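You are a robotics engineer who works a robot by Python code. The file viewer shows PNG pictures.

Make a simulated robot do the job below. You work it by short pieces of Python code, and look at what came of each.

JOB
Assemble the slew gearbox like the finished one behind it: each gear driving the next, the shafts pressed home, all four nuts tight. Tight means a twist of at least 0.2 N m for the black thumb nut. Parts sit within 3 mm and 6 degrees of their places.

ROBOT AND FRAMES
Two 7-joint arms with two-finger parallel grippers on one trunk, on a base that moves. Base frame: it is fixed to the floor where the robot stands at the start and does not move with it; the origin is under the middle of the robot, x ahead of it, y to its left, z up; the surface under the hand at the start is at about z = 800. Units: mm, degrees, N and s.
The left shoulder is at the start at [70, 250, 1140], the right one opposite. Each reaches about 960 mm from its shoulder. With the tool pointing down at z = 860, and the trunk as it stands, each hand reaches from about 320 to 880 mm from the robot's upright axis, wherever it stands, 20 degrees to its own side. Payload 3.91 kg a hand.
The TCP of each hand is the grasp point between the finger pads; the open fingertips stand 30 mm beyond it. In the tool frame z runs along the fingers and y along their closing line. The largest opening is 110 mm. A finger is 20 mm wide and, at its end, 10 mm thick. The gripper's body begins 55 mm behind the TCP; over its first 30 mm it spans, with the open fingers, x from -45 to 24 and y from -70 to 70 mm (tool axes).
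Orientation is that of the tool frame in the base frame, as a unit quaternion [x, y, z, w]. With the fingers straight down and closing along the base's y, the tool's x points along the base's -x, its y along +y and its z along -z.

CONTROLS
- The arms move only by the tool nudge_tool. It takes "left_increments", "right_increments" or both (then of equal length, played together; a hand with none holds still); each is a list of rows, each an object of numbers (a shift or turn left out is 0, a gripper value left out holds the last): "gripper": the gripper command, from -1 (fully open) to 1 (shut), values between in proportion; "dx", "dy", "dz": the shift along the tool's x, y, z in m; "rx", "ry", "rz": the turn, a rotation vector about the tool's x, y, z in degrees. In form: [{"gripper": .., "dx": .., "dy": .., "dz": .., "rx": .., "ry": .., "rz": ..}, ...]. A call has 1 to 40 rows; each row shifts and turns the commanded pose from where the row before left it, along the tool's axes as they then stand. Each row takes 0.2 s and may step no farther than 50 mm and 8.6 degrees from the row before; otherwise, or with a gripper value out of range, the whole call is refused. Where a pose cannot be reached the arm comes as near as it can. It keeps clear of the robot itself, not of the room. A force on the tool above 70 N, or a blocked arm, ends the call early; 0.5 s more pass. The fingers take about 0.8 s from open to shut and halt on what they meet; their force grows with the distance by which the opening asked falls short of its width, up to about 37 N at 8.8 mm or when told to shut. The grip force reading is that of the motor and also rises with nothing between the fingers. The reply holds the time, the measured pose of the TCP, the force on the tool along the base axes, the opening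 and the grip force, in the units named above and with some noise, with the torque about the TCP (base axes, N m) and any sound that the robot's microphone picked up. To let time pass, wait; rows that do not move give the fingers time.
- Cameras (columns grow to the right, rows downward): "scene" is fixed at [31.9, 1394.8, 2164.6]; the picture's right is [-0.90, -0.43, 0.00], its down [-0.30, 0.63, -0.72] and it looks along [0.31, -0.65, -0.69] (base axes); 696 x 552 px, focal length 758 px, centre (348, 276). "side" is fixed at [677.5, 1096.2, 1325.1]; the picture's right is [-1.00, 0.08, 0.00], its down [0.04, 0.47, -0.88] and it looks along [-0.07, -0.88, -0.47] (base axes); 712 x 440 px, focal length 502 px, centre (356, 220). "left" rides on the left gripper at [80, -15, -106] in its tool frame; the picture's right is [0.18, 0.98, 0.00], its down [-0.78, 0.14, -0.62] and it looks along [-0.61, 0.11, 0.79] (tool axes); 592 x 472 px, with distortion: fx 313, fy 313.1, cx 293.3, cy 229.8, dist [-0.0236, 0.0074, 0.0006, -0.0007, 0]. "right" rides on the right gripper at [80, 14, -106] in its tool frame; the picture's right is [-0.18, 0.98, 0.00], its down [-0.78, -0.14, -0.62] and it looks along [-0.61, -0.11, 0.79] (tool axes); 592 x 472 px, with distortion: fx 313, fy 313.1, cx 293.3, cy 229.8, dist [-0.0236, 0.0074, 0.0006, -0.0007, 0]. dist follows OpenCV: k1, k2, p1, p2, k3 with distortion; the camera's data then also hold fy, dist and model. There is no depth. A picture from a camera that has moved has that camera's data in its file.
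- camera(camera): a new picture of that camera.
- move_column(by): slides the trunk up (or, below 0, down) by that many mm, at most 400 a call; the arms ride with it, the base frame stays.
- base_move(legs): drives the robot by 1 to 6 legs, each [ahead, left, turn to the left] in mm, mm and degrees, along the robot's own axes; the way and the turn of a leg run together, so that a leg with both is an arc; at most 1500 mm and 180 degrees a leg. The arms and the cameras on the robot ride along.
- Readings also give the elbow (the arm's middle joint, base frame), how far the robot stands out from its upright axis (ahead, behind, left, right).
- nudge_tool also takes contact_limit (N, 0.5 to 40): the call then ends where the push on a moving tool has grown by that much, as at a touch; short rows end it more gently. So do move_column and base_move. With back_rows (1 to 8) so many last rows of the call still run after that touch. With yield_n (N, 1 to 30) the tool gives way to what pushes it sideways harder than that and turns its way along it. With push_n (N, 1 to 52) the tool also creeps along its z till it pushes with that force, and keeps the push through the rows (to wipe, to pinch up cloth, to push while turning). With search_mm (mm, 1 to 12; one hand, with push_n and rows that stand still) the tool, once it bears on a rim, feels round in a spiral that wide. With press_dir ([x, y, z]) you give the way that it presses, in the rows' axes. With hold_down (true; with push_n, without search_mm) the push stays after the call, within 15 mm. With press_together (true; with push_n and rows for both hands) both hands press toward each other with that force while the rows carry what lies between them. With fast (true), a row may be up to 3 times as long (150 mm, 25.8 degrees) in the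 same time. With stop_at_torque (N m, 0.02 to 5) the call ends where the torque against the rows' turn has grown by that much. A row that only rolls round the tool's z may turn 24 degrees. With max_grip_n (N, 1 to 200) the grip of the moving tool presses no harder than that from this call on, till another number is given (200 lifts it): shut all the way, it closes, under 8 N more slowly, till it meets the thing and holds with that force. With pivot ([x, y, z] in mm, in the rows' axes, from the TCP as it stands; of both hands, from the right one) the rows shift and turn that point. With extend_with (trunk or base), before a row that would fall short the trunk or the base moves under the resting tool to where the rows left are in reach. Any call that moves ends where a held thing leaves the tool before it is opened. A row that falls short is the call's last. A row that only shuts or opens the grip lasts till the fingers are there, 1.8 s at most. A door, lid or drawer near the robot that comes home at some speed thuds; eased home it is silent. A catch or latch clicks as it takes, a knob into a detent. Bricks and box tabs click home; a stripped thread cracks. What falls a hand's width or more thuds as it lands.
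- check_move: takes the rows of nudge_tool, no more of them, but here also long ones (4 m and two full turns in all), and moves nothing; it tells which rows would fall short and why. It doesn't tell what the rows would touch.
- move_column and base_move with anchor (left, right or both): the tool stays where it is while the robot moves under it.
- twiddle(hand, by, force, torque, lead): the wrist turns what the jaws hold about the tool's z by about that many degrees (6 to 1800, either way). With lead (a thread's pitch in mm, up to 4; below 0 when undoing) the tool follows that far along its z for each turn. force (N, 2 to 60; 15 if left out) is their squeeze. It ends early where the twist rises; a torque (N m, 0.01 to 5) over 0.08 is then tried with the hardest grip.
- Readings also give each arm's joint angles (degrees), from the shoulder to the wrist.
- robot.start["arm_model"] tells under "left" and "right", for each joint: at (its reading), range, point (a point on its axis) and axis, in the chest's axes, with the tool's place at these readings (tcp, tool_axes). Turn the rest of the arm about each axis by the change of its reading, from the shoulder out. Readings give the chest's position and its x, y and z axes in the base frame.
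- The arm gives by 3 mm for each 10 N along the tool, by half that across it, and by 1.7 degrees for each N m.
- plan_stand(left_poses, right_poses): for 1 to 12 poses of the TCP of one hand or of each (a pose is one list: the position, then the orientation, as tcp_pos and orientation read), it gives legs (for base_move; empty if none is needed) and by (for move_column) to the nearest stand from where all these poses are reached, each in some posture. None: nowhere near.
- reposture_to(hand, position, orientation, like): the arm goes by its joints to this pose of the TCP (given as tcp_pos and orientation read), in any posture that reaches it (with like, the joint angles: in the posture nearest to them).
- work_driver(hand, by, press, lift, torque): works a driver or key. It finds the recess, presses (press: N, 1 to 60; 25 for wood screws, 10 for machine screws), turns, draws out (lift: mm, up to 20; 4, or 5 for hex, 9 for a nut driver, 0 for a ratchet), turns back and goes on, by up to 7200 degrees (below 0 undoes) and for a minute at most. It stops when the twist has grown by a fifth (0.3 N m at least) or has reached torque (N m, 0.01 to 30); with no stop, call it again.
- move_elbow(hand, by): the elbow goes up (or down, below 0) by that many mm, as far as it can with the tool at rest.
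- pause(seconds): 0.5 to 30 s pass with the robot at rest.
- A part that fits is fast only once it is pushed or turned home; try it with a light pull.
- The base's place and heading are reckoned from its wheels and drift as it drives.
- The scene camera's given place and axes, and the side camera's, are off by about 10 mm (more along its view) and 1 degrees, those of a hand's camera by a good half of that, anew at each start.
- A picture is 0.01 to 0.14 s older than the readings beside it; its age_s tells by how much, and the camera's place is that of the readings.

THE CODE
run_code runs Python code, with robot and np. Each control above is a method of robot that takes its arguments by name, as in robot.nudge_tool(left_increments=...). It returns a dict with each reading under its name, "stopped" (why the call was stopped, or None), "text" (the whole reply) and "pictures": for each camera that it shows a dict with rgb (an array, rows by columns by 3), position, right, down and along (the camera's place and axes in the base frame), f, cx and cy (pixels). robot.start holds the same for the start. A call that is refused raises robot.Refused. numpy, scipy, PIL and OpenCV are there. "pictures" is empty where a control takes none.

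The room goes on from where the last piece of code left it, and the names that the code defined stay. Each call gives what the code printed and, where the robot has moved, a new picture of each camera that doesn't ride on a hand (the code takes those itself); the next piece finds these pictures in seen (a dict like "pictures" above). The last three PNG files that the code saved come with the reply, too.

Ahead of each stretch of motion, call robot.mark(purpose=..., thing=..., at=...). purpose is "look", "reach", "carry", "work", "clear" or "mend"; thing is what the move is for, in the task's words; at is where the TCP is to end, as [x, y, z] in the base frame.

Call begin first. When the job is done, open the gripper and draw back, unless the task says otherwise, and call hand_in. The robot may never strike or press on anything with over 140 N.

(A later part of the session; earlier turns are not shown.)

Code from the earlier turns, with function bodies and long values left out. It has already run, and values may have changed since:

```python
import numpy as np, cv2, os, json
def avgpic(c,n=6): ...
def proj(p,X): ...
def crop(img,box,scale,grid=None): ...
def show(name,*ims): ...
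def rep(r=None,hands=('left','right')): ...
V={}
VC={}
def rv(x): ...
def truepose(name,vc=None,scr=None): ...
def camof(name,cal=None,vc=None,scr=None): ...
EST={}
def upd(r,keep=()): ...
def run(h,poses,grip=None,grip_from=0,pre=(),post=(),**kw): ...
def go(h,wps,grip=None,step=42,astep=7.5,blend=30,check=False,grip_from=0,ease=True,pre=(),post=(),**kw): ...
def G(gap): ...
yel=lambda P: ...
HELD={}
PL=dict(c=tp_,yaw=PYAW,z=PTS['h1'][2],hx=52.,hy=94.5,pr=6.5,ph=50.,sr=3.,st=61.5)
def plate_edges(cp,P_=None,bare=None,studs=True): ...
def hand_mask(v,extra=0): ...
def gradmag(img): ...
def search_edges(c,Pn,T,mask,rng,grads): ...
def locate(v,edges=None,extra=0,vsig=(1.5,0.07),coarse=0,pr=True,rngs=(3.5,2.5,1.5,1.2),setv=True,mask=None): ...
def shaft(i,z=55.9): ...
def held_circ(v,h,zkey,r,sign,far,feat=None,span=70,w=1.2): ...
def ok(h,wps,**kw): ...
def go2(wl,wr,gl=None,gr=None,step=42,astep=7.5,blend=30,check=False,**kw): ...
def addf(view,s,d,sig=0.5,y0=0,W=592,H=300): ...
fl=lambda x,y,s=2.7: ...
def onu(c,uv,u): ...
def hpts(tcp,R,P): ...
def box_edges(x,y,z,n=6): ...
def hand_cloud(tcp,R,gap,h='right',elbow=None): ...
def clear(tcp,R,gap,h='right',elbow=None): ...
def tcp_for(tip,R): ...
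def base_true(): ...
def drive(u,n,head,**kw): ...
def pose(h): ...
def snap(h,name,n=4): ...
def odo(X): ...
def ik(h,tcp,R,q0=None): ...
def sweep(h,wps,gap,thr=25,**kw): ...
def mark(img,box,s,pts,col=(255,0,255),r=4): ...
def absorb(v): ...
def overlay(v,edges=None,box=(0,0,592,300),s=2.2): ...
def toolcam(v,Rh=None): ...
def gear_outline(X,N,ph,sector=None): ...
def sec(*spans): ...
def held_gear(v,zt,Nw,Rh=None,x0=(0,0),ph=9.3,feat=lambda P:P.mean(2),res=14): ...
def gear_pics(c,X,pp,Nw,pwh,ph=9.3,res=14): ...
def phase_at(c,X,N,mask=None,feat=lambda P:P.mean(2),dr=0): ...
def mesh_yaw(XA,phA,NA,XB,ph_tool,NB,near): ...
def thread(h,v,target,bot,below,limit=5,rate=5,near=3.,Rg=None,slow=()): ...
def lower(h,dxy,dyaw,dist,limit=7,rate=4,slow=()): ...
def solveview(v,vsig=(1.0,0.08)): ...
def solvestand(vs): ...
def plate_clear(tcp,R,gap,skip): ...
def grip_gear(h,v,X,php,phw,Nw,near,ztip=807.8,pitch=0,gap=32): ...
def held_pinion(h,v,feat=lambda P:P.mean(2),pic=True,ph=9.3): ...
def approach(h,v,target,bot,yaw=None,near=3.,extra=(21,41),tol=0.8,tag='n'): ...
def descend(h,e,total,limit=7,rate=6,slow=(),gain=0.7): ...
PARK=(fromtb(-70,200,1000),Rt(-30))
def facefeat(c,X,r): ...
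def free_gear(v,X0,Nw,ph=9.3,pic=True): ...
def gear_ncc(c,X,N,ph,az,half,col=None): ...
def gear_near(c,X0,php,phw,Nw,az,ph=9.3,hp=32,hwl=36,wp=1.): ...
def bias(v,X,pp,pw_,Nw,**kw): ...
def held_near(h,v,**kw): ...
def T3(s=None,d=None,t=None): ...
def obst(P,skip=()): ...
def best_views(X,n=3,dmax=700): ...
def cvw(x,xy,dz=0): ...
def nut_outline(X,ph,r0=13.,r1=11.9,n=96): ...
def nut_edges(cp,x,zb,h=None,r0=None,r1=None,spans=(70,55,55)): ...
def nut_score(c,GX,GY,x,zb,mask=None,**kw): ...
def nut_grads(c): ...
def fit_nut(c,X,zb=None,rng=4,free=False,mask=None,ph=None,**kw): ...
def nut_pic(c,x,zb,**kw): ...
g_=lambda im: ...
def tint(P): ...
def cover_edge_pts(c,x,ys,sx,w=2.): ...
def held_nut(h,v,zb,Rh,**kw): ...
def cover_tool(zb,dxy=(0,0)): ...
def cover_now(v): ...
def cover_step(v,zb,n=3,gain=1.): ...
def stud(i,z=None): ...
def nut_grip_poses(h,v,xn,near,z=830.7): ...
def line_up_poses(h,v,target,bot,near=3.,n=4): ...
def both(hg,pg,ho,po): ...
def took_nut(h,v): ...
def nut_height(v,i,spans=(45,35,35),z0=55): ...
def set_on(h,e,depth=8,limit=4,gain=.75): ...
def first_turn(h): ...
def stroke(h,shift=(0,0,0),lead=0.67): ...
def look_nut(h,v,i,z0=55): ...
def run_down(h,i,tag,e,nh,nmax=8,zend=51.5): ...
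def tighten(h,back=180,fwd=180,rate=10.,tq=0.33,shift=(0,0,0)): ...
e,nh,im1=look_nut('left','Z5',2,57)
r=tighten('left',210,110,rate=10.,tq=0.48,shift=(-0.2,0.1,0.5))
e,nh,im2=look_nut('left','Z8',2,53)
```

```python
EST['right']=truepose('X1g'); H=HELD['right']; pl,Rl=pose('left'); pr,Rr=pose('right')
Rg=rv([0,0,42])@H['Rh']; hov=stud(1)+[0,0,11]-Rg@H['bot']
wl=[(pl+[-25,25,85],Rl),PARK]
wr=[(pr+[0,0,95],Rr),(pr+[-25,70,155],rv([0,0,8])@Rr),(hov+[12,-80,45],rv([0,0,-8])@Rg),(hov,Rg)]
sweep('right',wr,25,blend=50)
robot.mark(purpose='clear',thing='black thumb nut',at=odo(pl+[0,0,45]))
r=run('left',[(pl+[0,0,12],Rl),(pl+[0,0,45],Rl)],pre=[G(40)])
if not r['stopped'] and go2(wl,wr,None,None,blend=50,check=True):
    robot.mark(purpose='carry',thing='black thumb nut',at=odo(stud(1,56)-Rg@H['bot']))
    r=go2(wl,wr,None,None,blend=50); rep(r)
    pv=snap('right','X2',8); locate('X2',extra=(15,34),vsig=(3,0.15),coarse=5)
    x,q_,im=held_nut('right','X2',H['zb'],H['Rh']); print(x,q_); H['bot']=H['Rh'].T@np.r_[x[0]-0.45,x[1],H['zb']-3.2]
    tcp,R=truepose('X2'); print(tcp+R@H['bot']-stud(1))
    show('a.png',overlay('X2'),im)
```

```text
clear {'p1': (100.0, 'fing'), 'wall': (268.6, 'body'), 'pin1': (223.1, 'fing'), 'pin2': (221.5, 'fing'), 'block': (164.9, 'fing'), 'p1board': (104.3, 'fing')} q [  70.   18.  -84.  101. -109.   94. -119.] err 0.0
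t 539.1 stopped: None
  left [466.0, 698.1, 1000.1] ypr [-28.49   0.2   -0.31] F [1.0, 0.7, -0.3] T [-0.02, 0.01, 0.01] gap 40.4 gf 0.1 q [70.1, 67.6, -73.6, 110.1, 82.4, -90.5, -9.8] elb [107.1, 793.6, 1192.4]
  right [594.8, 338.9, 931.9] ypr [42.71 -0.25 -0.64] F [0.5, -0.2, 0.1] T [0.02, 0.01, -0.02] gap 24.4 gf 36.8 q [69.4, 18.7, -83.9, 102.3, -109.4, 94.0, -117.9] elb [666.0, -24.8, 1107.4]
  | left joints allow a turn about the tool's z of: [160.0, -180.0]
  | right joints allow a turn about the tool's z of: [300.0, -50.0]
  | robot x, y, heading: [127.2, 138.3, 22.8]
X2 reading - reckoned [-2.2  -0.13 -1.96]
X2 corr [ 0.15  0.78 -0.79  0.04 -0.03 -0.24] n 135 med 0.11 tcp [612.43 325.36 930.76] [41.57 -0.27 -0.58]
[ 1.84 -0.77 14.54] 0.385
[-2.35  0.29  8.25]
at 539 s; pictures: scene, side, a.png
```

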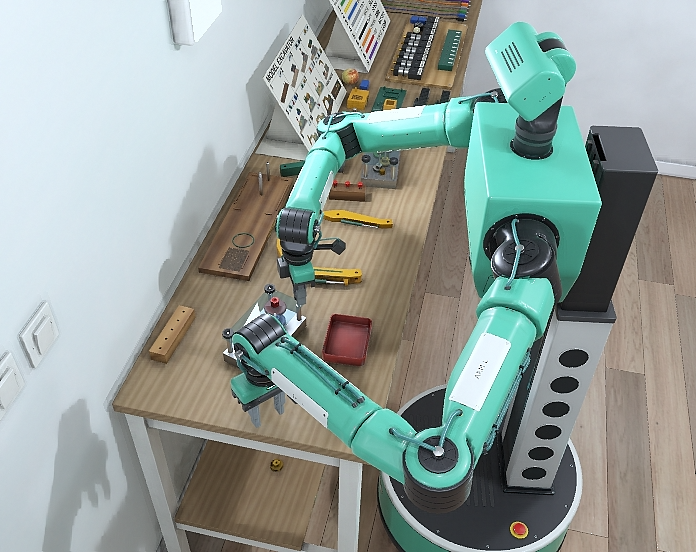

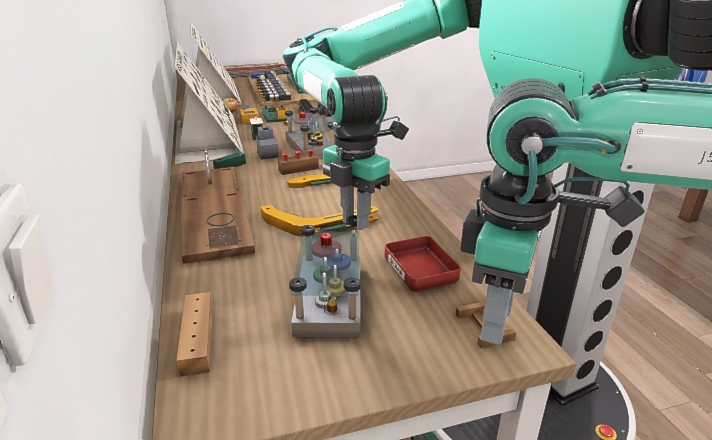

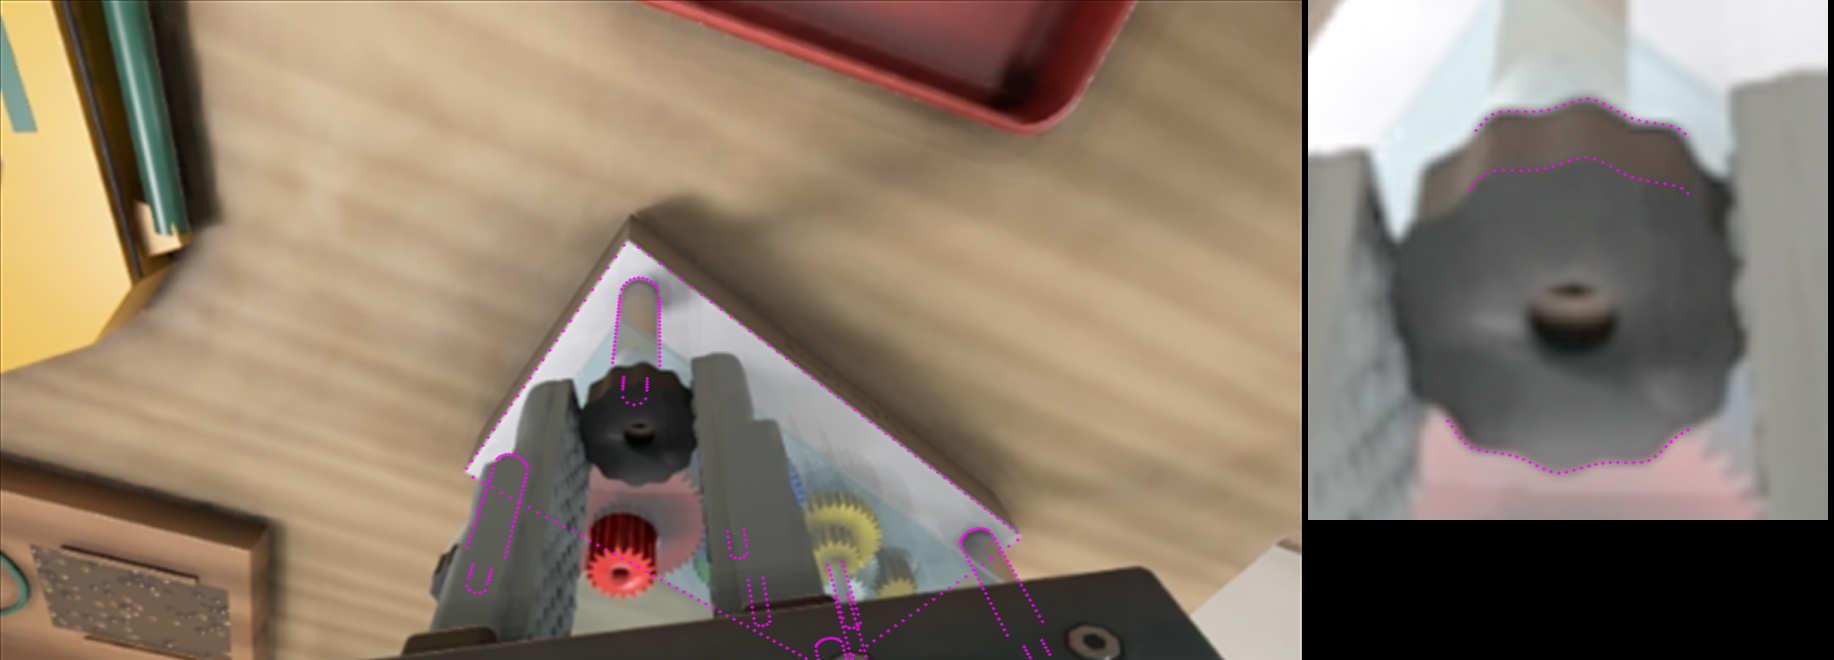

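```python
r=run('right',line_up_poses('right','X2',stud(1),H['bot'],near=2.8))
pv=snap('right','X3',8); locate('X3',extra=(15,34),vsig=(2,0.15)); tcp,R=truepose('X3'); e=tcp+R@H['bot']-stud(1); print('now',e)
if np.linalg.norm(e[:2])<1.5:
    r=set_on('right',e,limit=5)
    pv=snap('right','X4',8); locate('X4',extra=(15,34),vsig=(2,0.15)); tcp,R=truepose('X4'); e=tcp+R@H['bot']-stud(1); print('now',e,nut_height('X4',1,z0=58))
    show('a.png',overlay('X4',box=(170,60,420,260),s=4))
```

```text
offset [-2.35  0.29  8.25]
X3 reading - reckoned [-0.31  0.02  1.41]
X3 corr [ 0.46  0.22 -1.35  0.02 -0.02 -0.23] n 128 med 0.1 tcp [614.93 325.31 925.38] [41.53 -0.25 -0.57]
now [0.16 0.25 2.86]
t 542.6 stopped: stopped in row 9 (right hand): the force on the tool changed by as much as was asked; the commanded pose now lies on the row's line, as far along as the tool got
  right [597.2, 339.4, 917.9] ypr [42.71 -0.25 -0.64] F [-0.4, 1.6, -1.1] T [0.07, -0.04, 0.01] gap 24.4 gf 37.3 q [68.4, 18.9, -84.8, 101.3, -110.6, 92.5, -118.7] elb [666.3, -24.7, 1104.5]
  | right joints allow a turn about the tool's z of: [300.0, -50.0]
  | robot x, y, heading: [127.2, 138.3, 22.8]
  | stopped in row 9 (right hand): the force on the tool changed by as much as was asked; the commanded pose now lies on the row's line, as far along as the tool got
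X4 corr [ 0.87  1.04 -1.91 -0.   -0.01 -0.08] n 112 med 0.1 tcp [615.7  325.22 915.59] [41.66 -0.31 -0.54]
now [ 0.9   0.15 -6.92] [56.86 25.54  0.32]
at 543 s; pictures: scene, side, a.png
```

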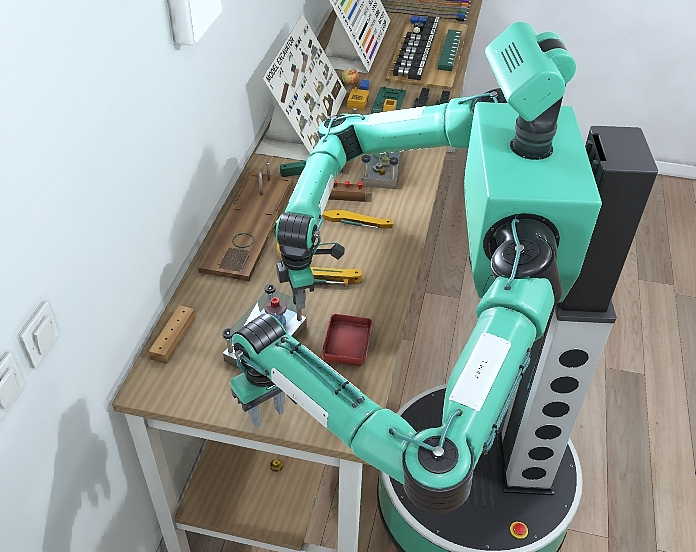

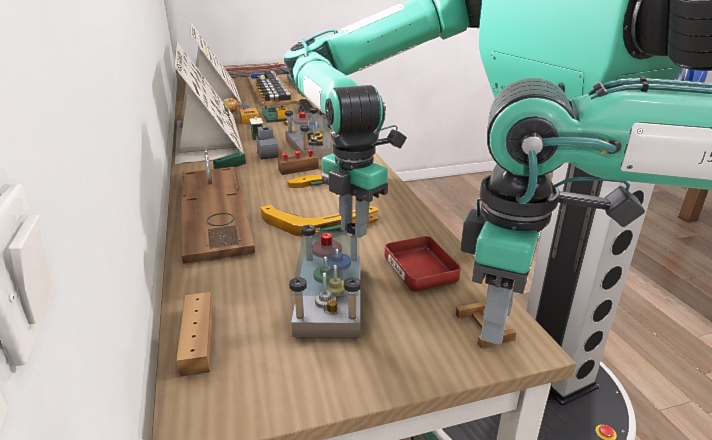

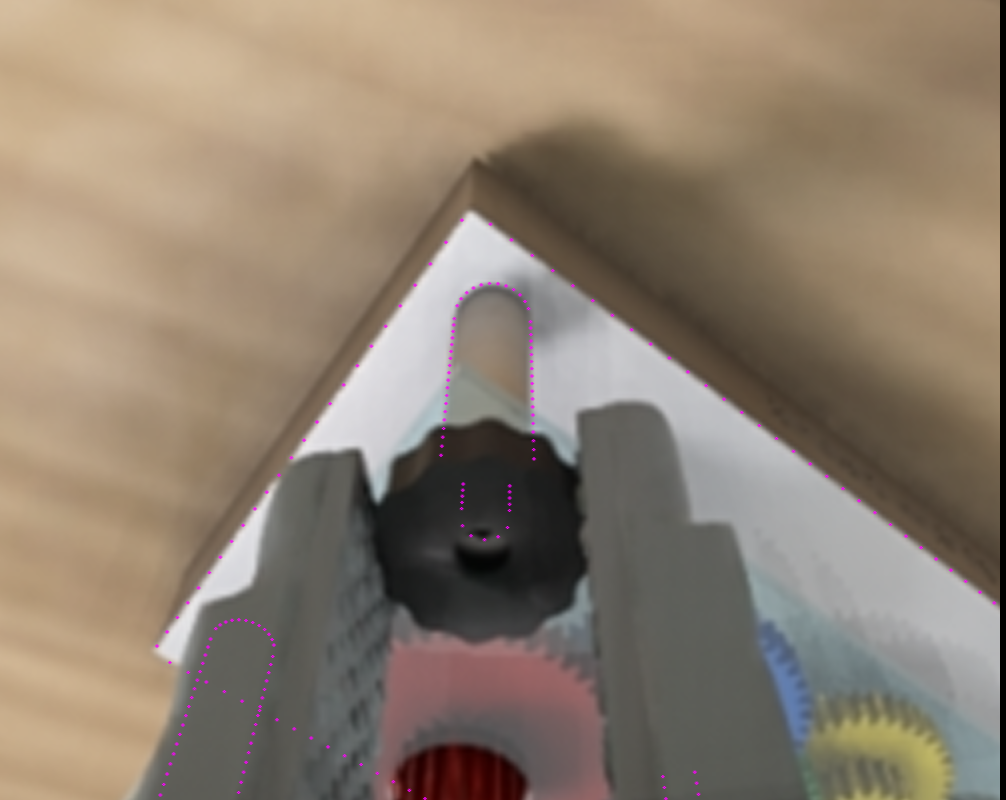

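```python
robot.mark(purpose='work',thing='black thumb nut',at=odo(pose('right')[0]-[0,0,4]))
try:
    r=upd(robot.nudge_tool(right_increments=[{'rz':12.}]+[{'rz':24.}]*9+[{'rz':12.}],push_n=4,stop_at_torque=0.15,pivot=[-1.3,0,0]),keep=('left',))
except robot.Refused as ex:
    print('refused',ex)
    r=upd(robot.nudge_tool(right_increments=[{'rz':8.}]*30,push_n=4,stop_at_torque=0.15,pivot=[-1.3,0,0]),keep=('left',))
rep(r,['right']); e,nh,im1=look_nut('right','X5',1,57)
x,q_,im=held_nut('right','X5',H['zb'],H['Rh']); print(x,q_)
show('a.png',overlay('X5'),im1)
```

```text
t 545.6 stopped: None
  right [597.9, 339.8, 916.8] ypr [162.87  -0.31   0.53] F [-3.2, -0.6, 5.4] T [0.04, 0.15, 0.02] gap 24.4 gf 37.1 q [43.1, 9.5, -54.2, 100.8, -136.3, 116.1, 104.7] elb [566.7, -2.8, 959.4]
  | right joints allow a turn about the tool's z of: [60.0, -290.0]
  | robot x, y, heading: [127.2, 138.3, 22.8]
X5 tips vs post [ 1.  -0.8 58.7] ypr [161.92  -0.43   0.53] nut [56.65 26.43  0.23]
[ 1.87 -0.8  15.15] 0.24
at 546 s; pictures: scene, side, a.png
```

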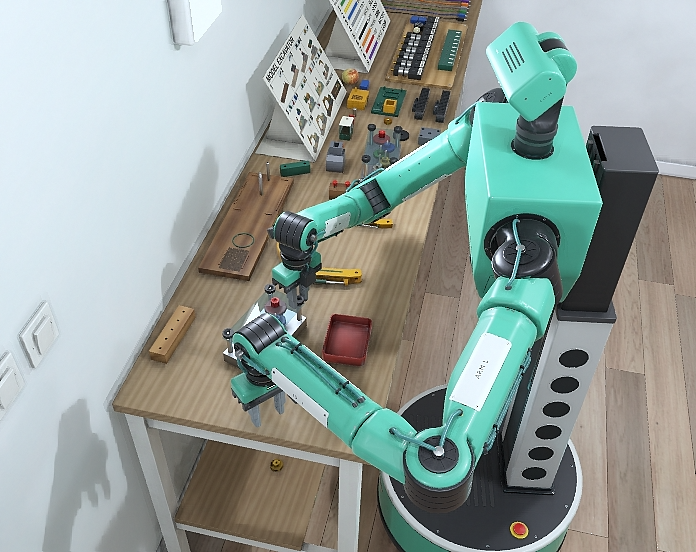

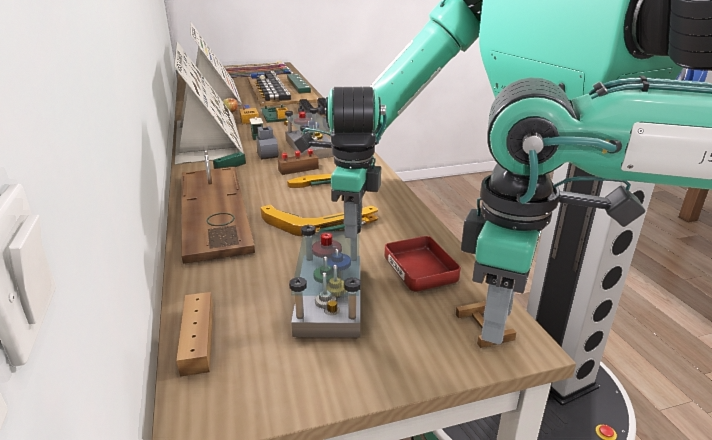

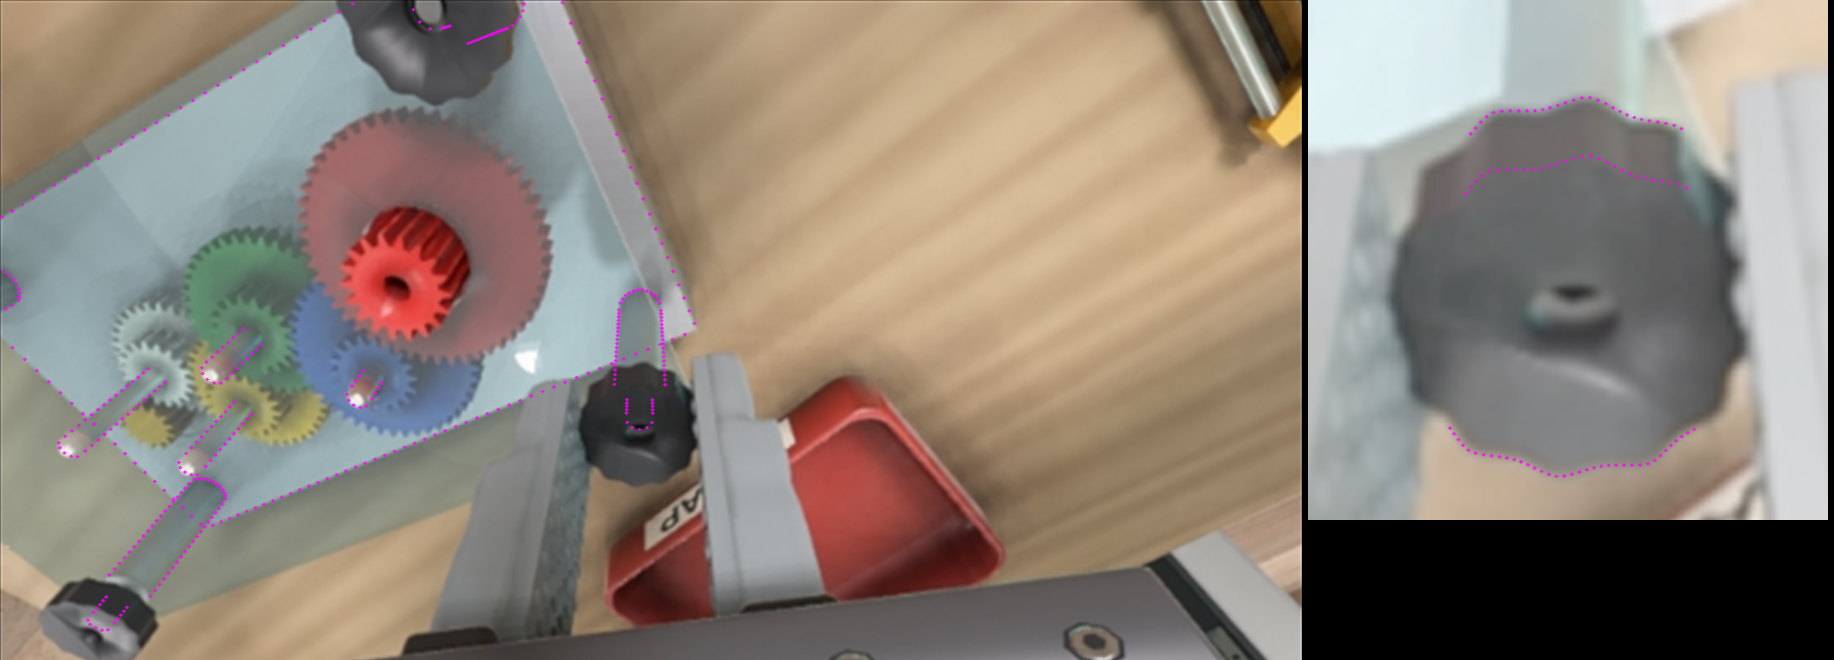

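```python
r=stroke('right',(-1.1,0.7,1.0)); e,nh,im1=look_nut('right','X6',1,56)
if not r['stopped'] and r['right_elbow'][2]>925:
    e,nh,z,im=run_down('right',1,'X7_',e,nh,zend=53.0); show('a.png',im1,im)
```

```text
stroke 6.5 s None F [0.1, -1.0, 3.2] T [-0.04, -0.03, 0.0] gap 24.9 16.1 z 915.2 elb [637.0, -22.1, 1051.3] []
X6 tips vs post [ 0.71 -0.7  57.74] ypr [162.04  -0.62   0.58] nut [55.95 26.71  0.24]
stroke 6.1 s None F [-2.9, -0.9, 1.2] T [-0.08, 0.16, 0.01] gap 24.9 14.8 z 915.4 elb [640.8, -26.5, 1052.6] []
X7_0 tips vs post [ 0.1  -0.49 57.94] ypr [161.85  -0.42   0.57] nut [55.41 26.91  0.23]
stroke 6.1 s None F [-3.5, 0.3, 0.1] T [0.0, 0.02, 0.03] gap 24.9 14.4 z 915.3 elb [642.2, -24.1, 1048.5] []
X7_1 tips vs post [-0.2  -0.37 56.76] ypr [161.79  -0.3    0.57] nut [54.59 26.7   0.25]
stroke 6.0 s None F [-1.9, 1.0, -0.2] T [-0.11, -0.02, 0.0] gap 24.9 14.9 z 913.0 elb [643.3, -26.0, 1055.4] []
X7_2 tips vs post [ 0.84 -0.77 56.74] ypr [161.88  -0.49   0.53] nut [53.83 26.53  0.26]
stroke 6.1 s None F [-0.1, -2.1, 0.2] T [0.05, 0.0, 0.01] gap 24.9 14.5 z 912.8 elb [645.6, -26.7, 1057.1] []
X7_3 tips vs post [ 0.78 -0.68 56.56] ypr [161.86  -0.5    0.53] nut [53.2  26.72  0.24]
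estimated height 53.227868799999996
at 576 s; pictures: scene, side, a.png
```

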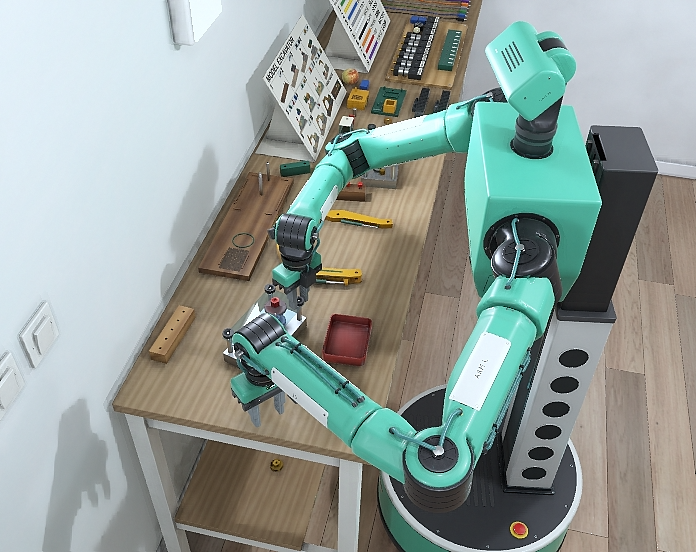

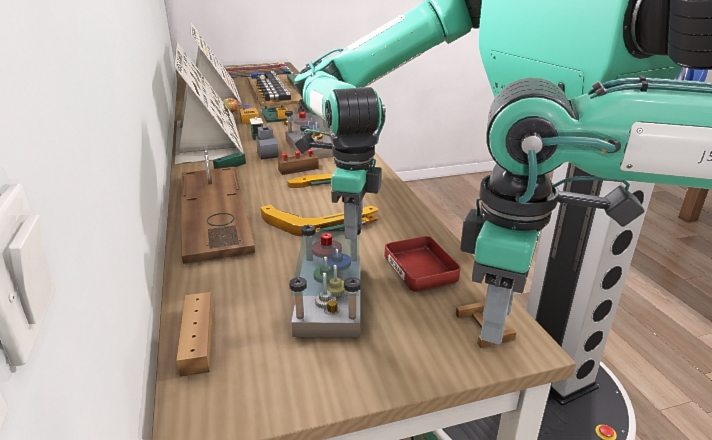

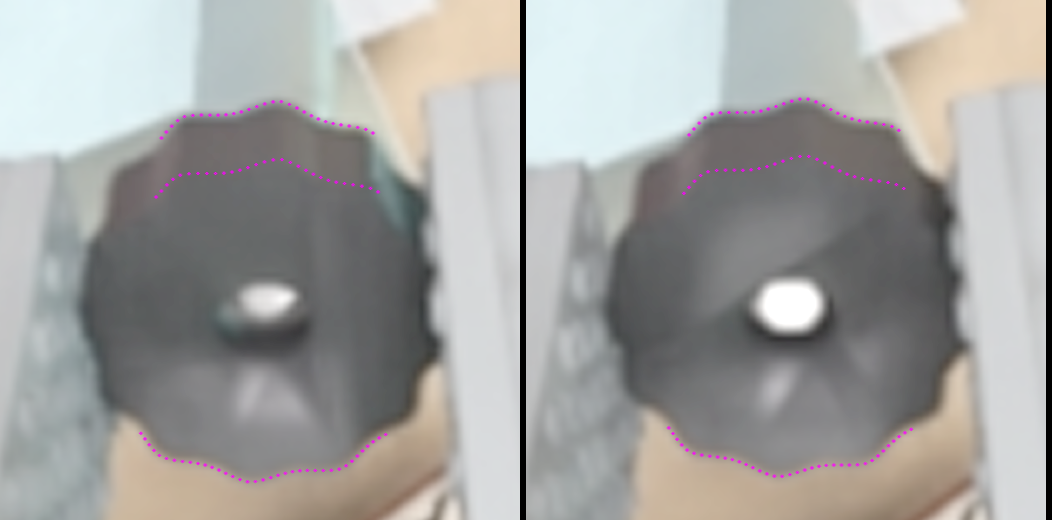

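```python
r=tighten('right',270,288,rate=12.,tq=0.42,shift=(-0.2,0,-0.3))
e,nh,im2=look_nut('right','X8',1,53); show('a.png',im2); print(VC['X8'])
```

```text
regripped None T [-0.03, 0.02, 0.0] F [1.5, -1.2, 0.0] 23.9
t 585.7 stopped: stopped in row 12 (right hand): the torque grew by the amount asked; the commanded pose is now the measured one
  right [597.3, 338.3, 911.8] ypr [-47.64   0.65  -0.34] F [-1.3, -0.8, 0.4] T [-0.08, -0.11, -0.14] gap 23.9 gf 36.9 q [74.0, 18.9, -92.0, 100.9, -106.4, 86.6, -26.6] elb [674.6, -22.2, 1136.2]
  | right joints allow a turn about the tool's z of: [210.0, -140.0]
  | robot x, y, heading: [127.2, 138.3, 22.8]
  | stopped in row 12 (right hand): the torque grew by the amount asked; the commanded pose is now the measured one
turned 120.71482026081853 in 5.5
X8 tips vs post [ 0.1  -0.59 54.73] ypr [-48.72   0.54  -0.27] nut [54.   28.84  0.34]
[ 0.86  1.01 -0.1   0.12 -0.01 -0.09]
at 586 s; pictures: scene, side, a.png
```

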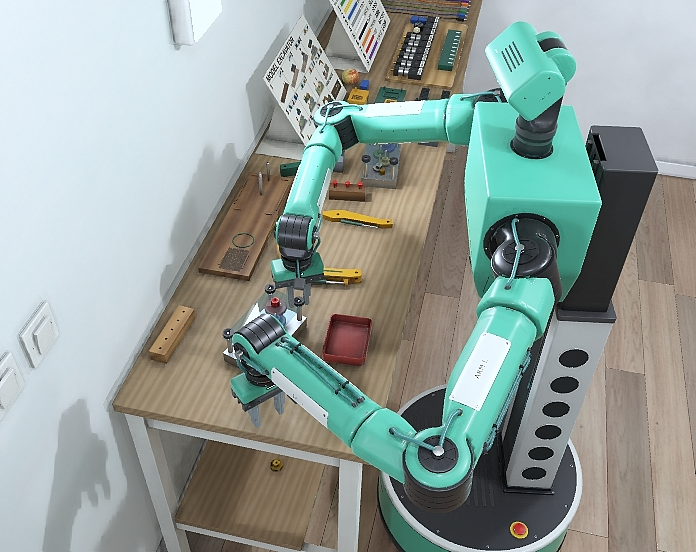

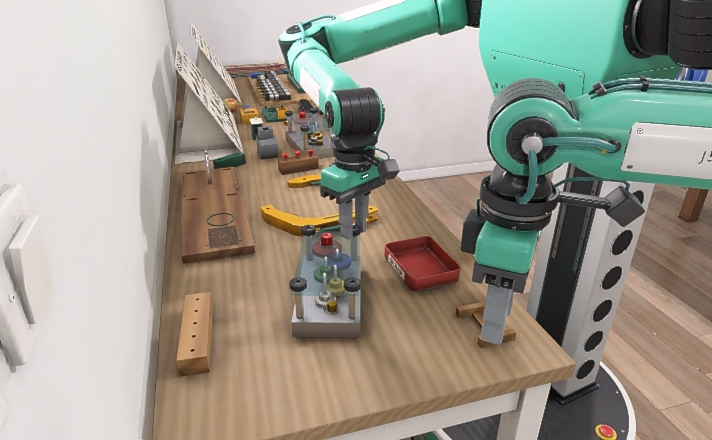

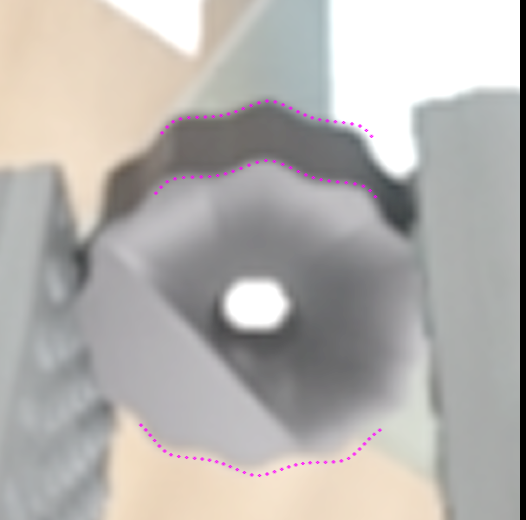

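```python
r=tighten('right',0,9,rate=3.,tq=0.7)
e,nh,im2=look_nut('right','X9',1,53); show('a.png',im2); print(VC['X9'])
```

```text
t 587.1 stopped: None
  right [597.2, 338.5, 911.8] ypr [-55.44   0.57  -0.35] F [0.0, -0.1, -0.1] T [0.13, -0.13, 0.42] gap 24.2 gf 37.0 q [73.4, 19.0, -91.2, 100.9, -106.7, 87.0, -19.1] elb [674.1, -22.3, 1132.2]
  | right joints allow a turn about the tool's z of: [200.0, -150.0]
  | robot x, y, heading: [127.2, 138.3, 22.8]
turned 7.600275581131605 in 1.3999999999999773
X9 tips vs post [-0.21 -1.07 54.98] ypr [-56.4    0.51  -0.33] nut [55.23 24.2   0.31]
[ 0.5   0.36 -0.28  0.01 -0.02 -0.01]
at 587 s; pictures: scene, side, a.png
```

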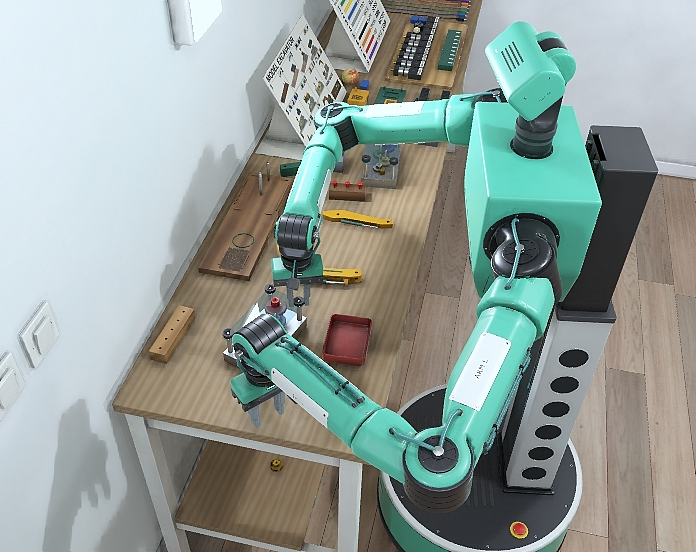

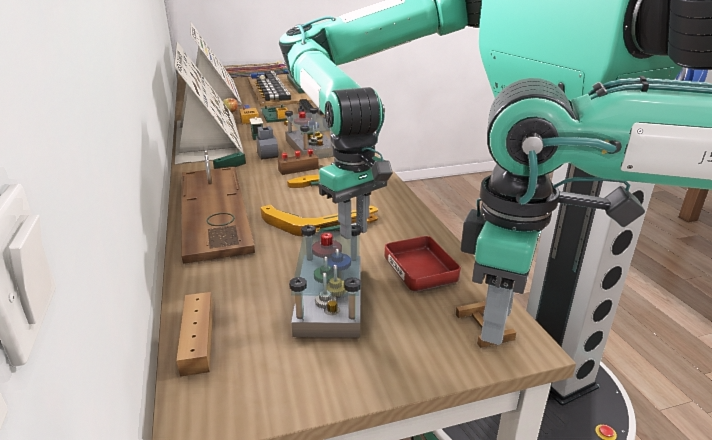

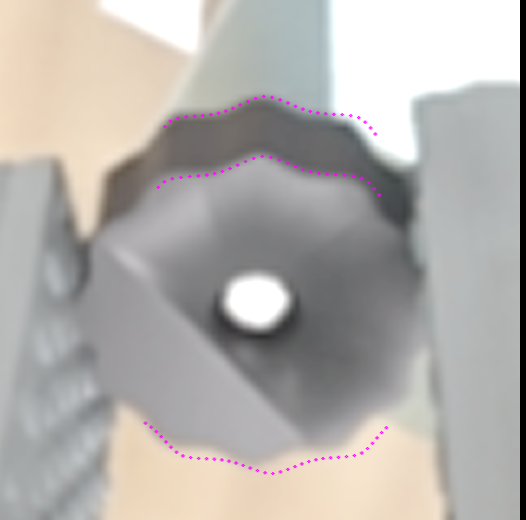

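```python
for v in ('X8','X9'):
    VC.pop(v,None); locate(v,extra=(15,34),vsig=(3,0.5),coarse=3); print(nut_height(v,1,z0=53))
show('a.png',overlay('X9'))
b=avgpic('side',10); c=camof('sd'); box=(275,215,385,345)
P_=plate_edges(c['position'])[0]
show('b.png',crop(b['rgb'],box,7),mark(crop(b['rgb'],box,7),box,7,proj(c,P_),r=1))
```

```text
X8 corr [ 1.18  1.89  0.6   0.13  0.3  -0.15] n 149 med 0.12 tcp [616.7  325.96 912.83] [-48.77   0.33  -0.49]
[53.46 26.73  0.38]
X9 corr [ 0.98  2.04  0.27  0.05  0.28 -0.04] n 146 med 0.16 tcp [616.64 326.29 912.92] [-56.43   0.32  -0.55]
[53.15 21.17  0.4 ]
at 587 s; pictures: a.png, b.png
```

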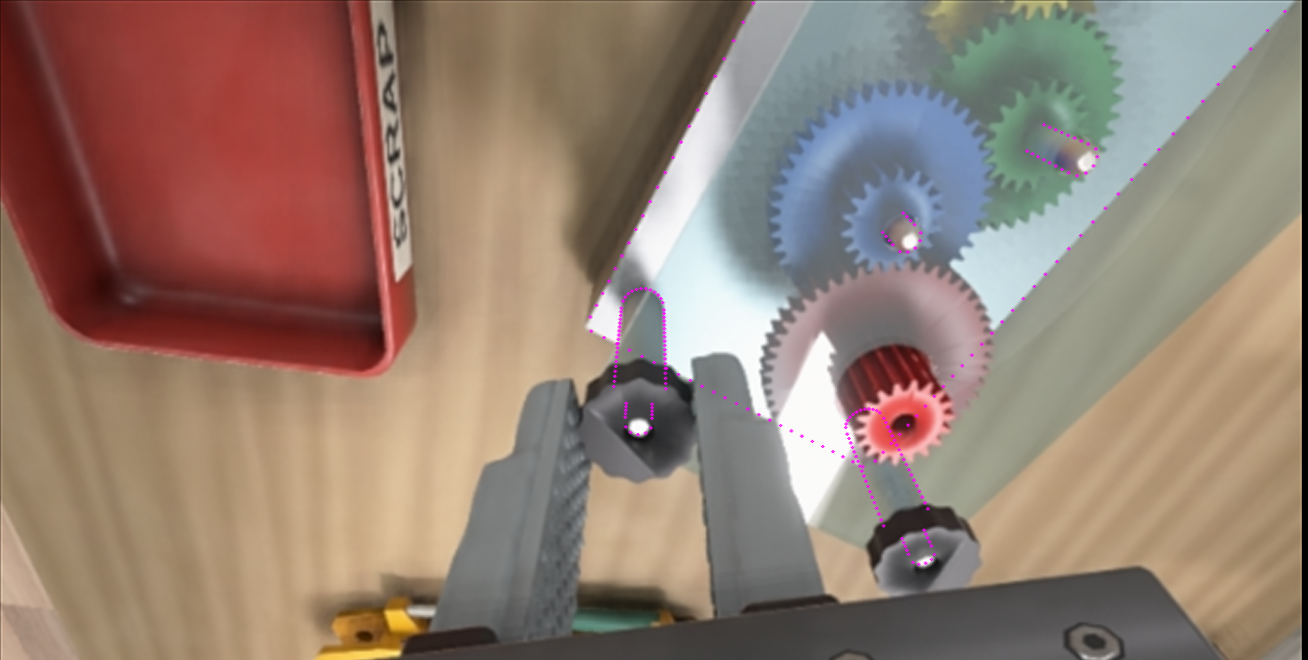

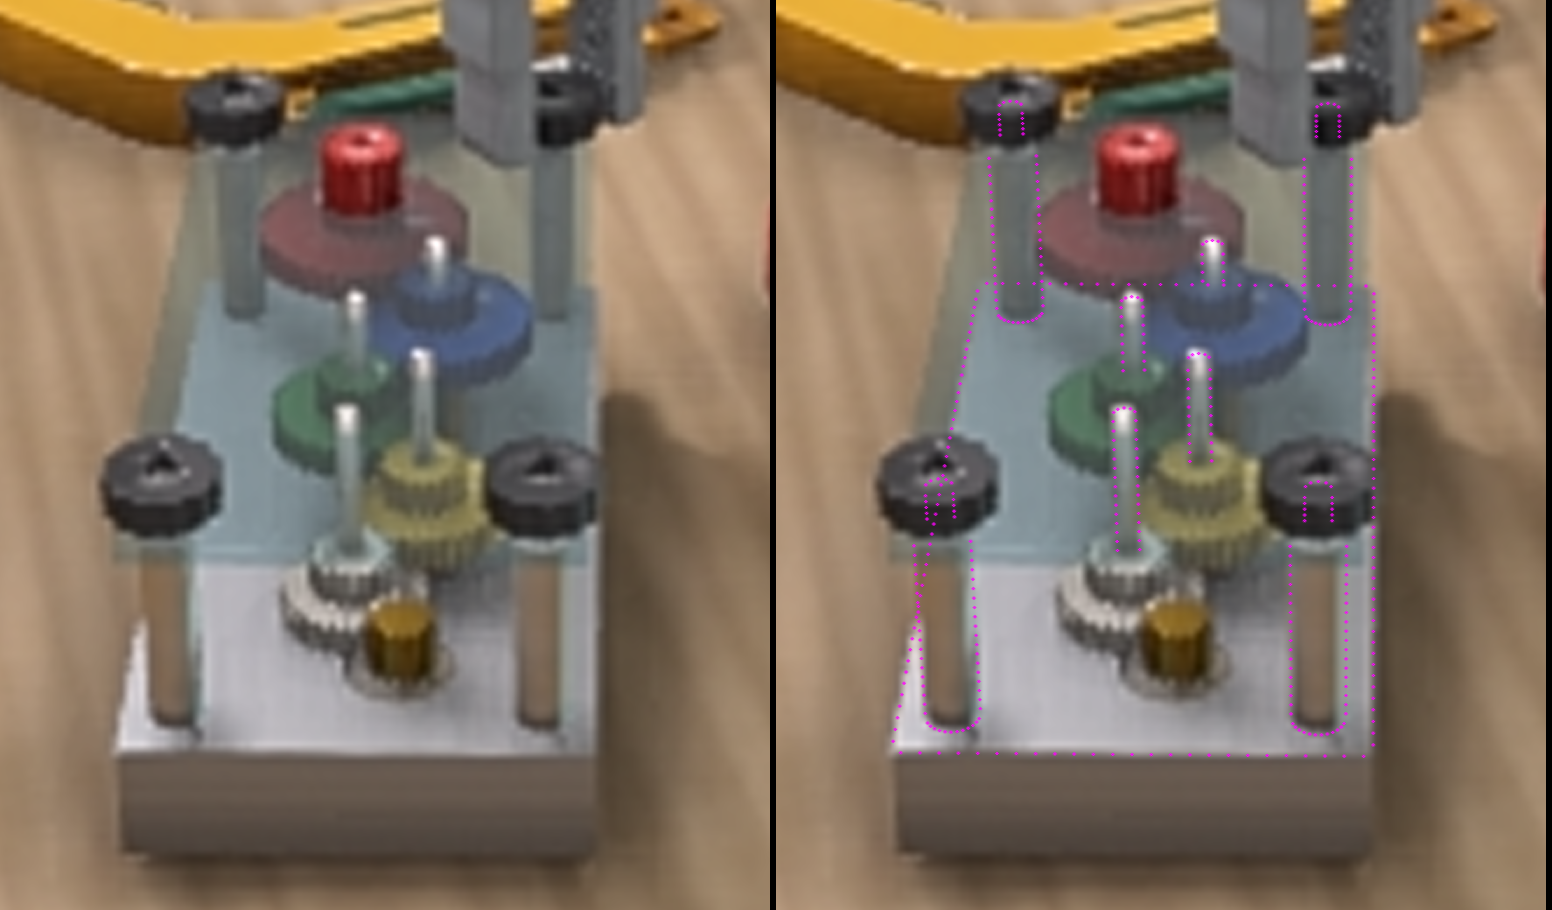

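```python
ims=[]
for v,i in (('X9',3),('X8',3),('X7_3',0),('X9',1),('Z2',0),('Z8',2),('Z8',0),('Z8',3),('V12',3),('V11',3),('V9',3),('Z7',3)):
    c=camof(v); uv=proj(c,stud(i))[0]
    if 15<uv[0]<577 and 15<uv[1]<290 and not hand_mask(v)[int(uv[1])-12,int(uv[0])]:
        nh=nut_height(v,i,z0=53); print(v,i,uv.round(0),nh); ims.append(cv2.resize(nut_pic(c,[*stud(i)[:2],nh[1]],PL['z']+nh[0]+3.2,spans=(45,35,35)),(300,300),interpolation=cv2.INTER_AREA))
show('a.png',*ims[:6])
for k in ('U6','U7'):
    VC.pop(k,None); locate(k,extra=(15,34),vsig=(3,0.4),coarse=3); print(k,nut_height(k,3,z0=53))
show('b.png',*[crop(V[k]['rgb'],(262,155,322,225),7) for k in ('U6','U7','X7_3','X9')])
```

```text
X9 3 [419. 253.] [52.97 28.07  0.64]
X8 3 [405. 265.] [52.89 27.79  0.65]
X9 1 [290. 193.] [53.15 21.17  0.4 ]
Z2 0 [427. 215.] [53.13  0.65  0.41]
Z8 2 [295. 201.] [52.93 12.46  0.46]
Z8 0 [138.  90.] [53.01  0.79  0.31]
U6 corr [-0.08  0.26 -0.98  0.07 -0.05 -0.28] n 118 med 0.1 tcp [696.14 317.64 914.22] [106.95  -0.97   0.39]
U6 [52.86  2.41  0.29]
U7 corr [ 1.33 -0.49  3.08  0.12  0.16 -0.05] n 55 med 0.1 tcp [697.6  316.99 919.45] [133.63  -0.49   0.95]
U7 [53.86 28.6   0.19]
at 587 s; pictures: a.png, b.png
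```

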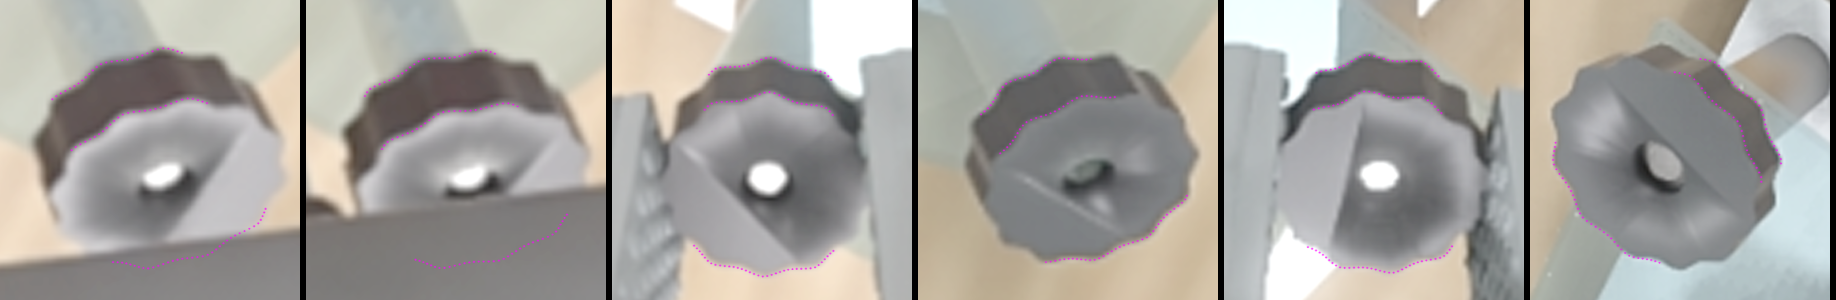

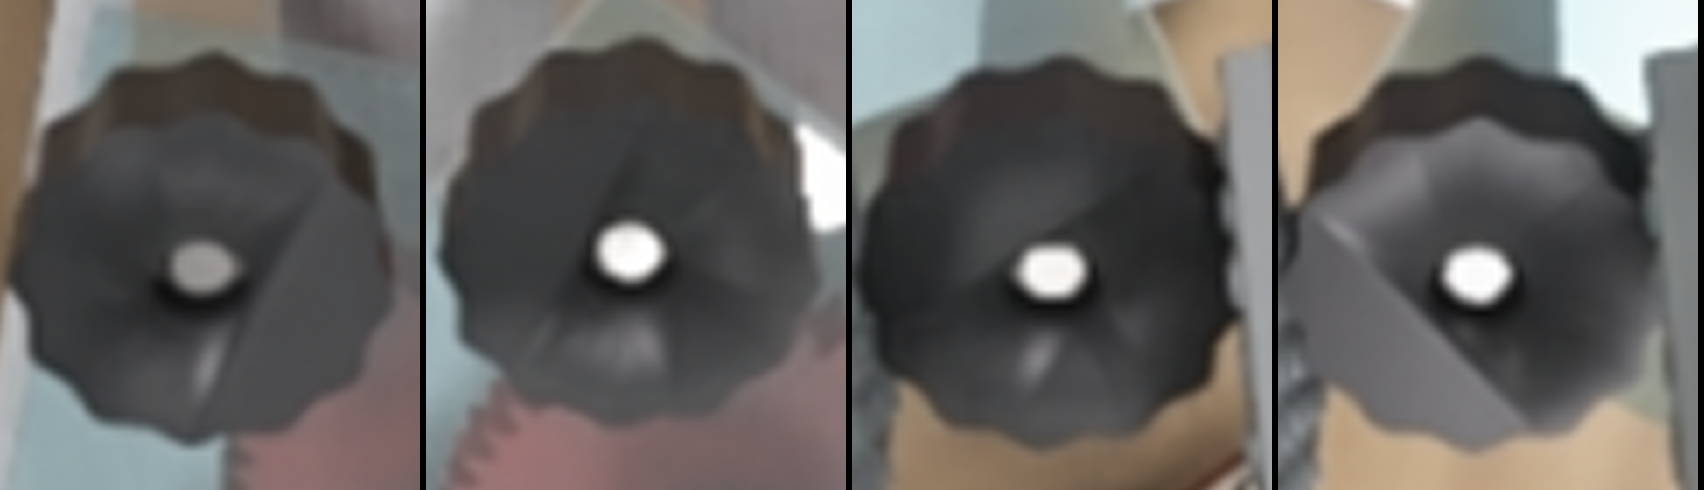

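```python
EST['right']=truepose('X9'); pr,Rr=pose('right'); end=np.array([545,130,1010.])
wr=[(pr+[0,0,70],Rr),(end,Rr)]
if ok('right',wr,blend=40):
    robot.mark(purpose='clear',thing='black thumb nut',at=odo(end))
    r=go('right',wr,blend=40,pre=[G(40)]); rep(r)
a=avgpic('scene',8); b=avgpic('side',8)
bs_=(90,20,500,510)
show('a.png',crop(V['sc']['rgb'],bs_,2),crop(a['rgb'],bs_,2))
bd_=(150,50,600,440)
show('b.png',crop(V['sd']['rgb'],bd_,2),crop(b['rgb'],bd_,2))
show('c.png',crop(b['rgb'],(275,215,385,345),6),crop(b['rgb'],(275,105,350,165),10))
```

```text
t 590.0 stopped: None
  left [466.1, 697.8, 1000.1] ypr [-28.49   0.2   -0.31] F [-0.7, -0.7, 0.2] T [-0.01, 0.01, 0.0] gap 40.4 gf 0.1 q [70.0, 67.6, -73.6, 110.0, 82.4, -90.3, -9.9] elb [104.6, 793.4, 1191.4]
  right [525.2, 140.4, 1008.9] ypr [-56.05   0.53  -0.5 ] F [0.1, -0.5, 0.4] T [0.03, -0.01, -0.05] gap 40.2 gf 0.0 q [77.2, 45.6, -85.3, 138.5, -99.1, 94.2, -8.8] elb [659.0, -202.0, 1178.8]
  | right joints allow a turn about the tool's z of: [180.0, -160.0]
  | robot x, y, heading: [127.2, 138.3, 22.8]
at 590 s; pictures: scene, side, a.png, b.png, c.png
```

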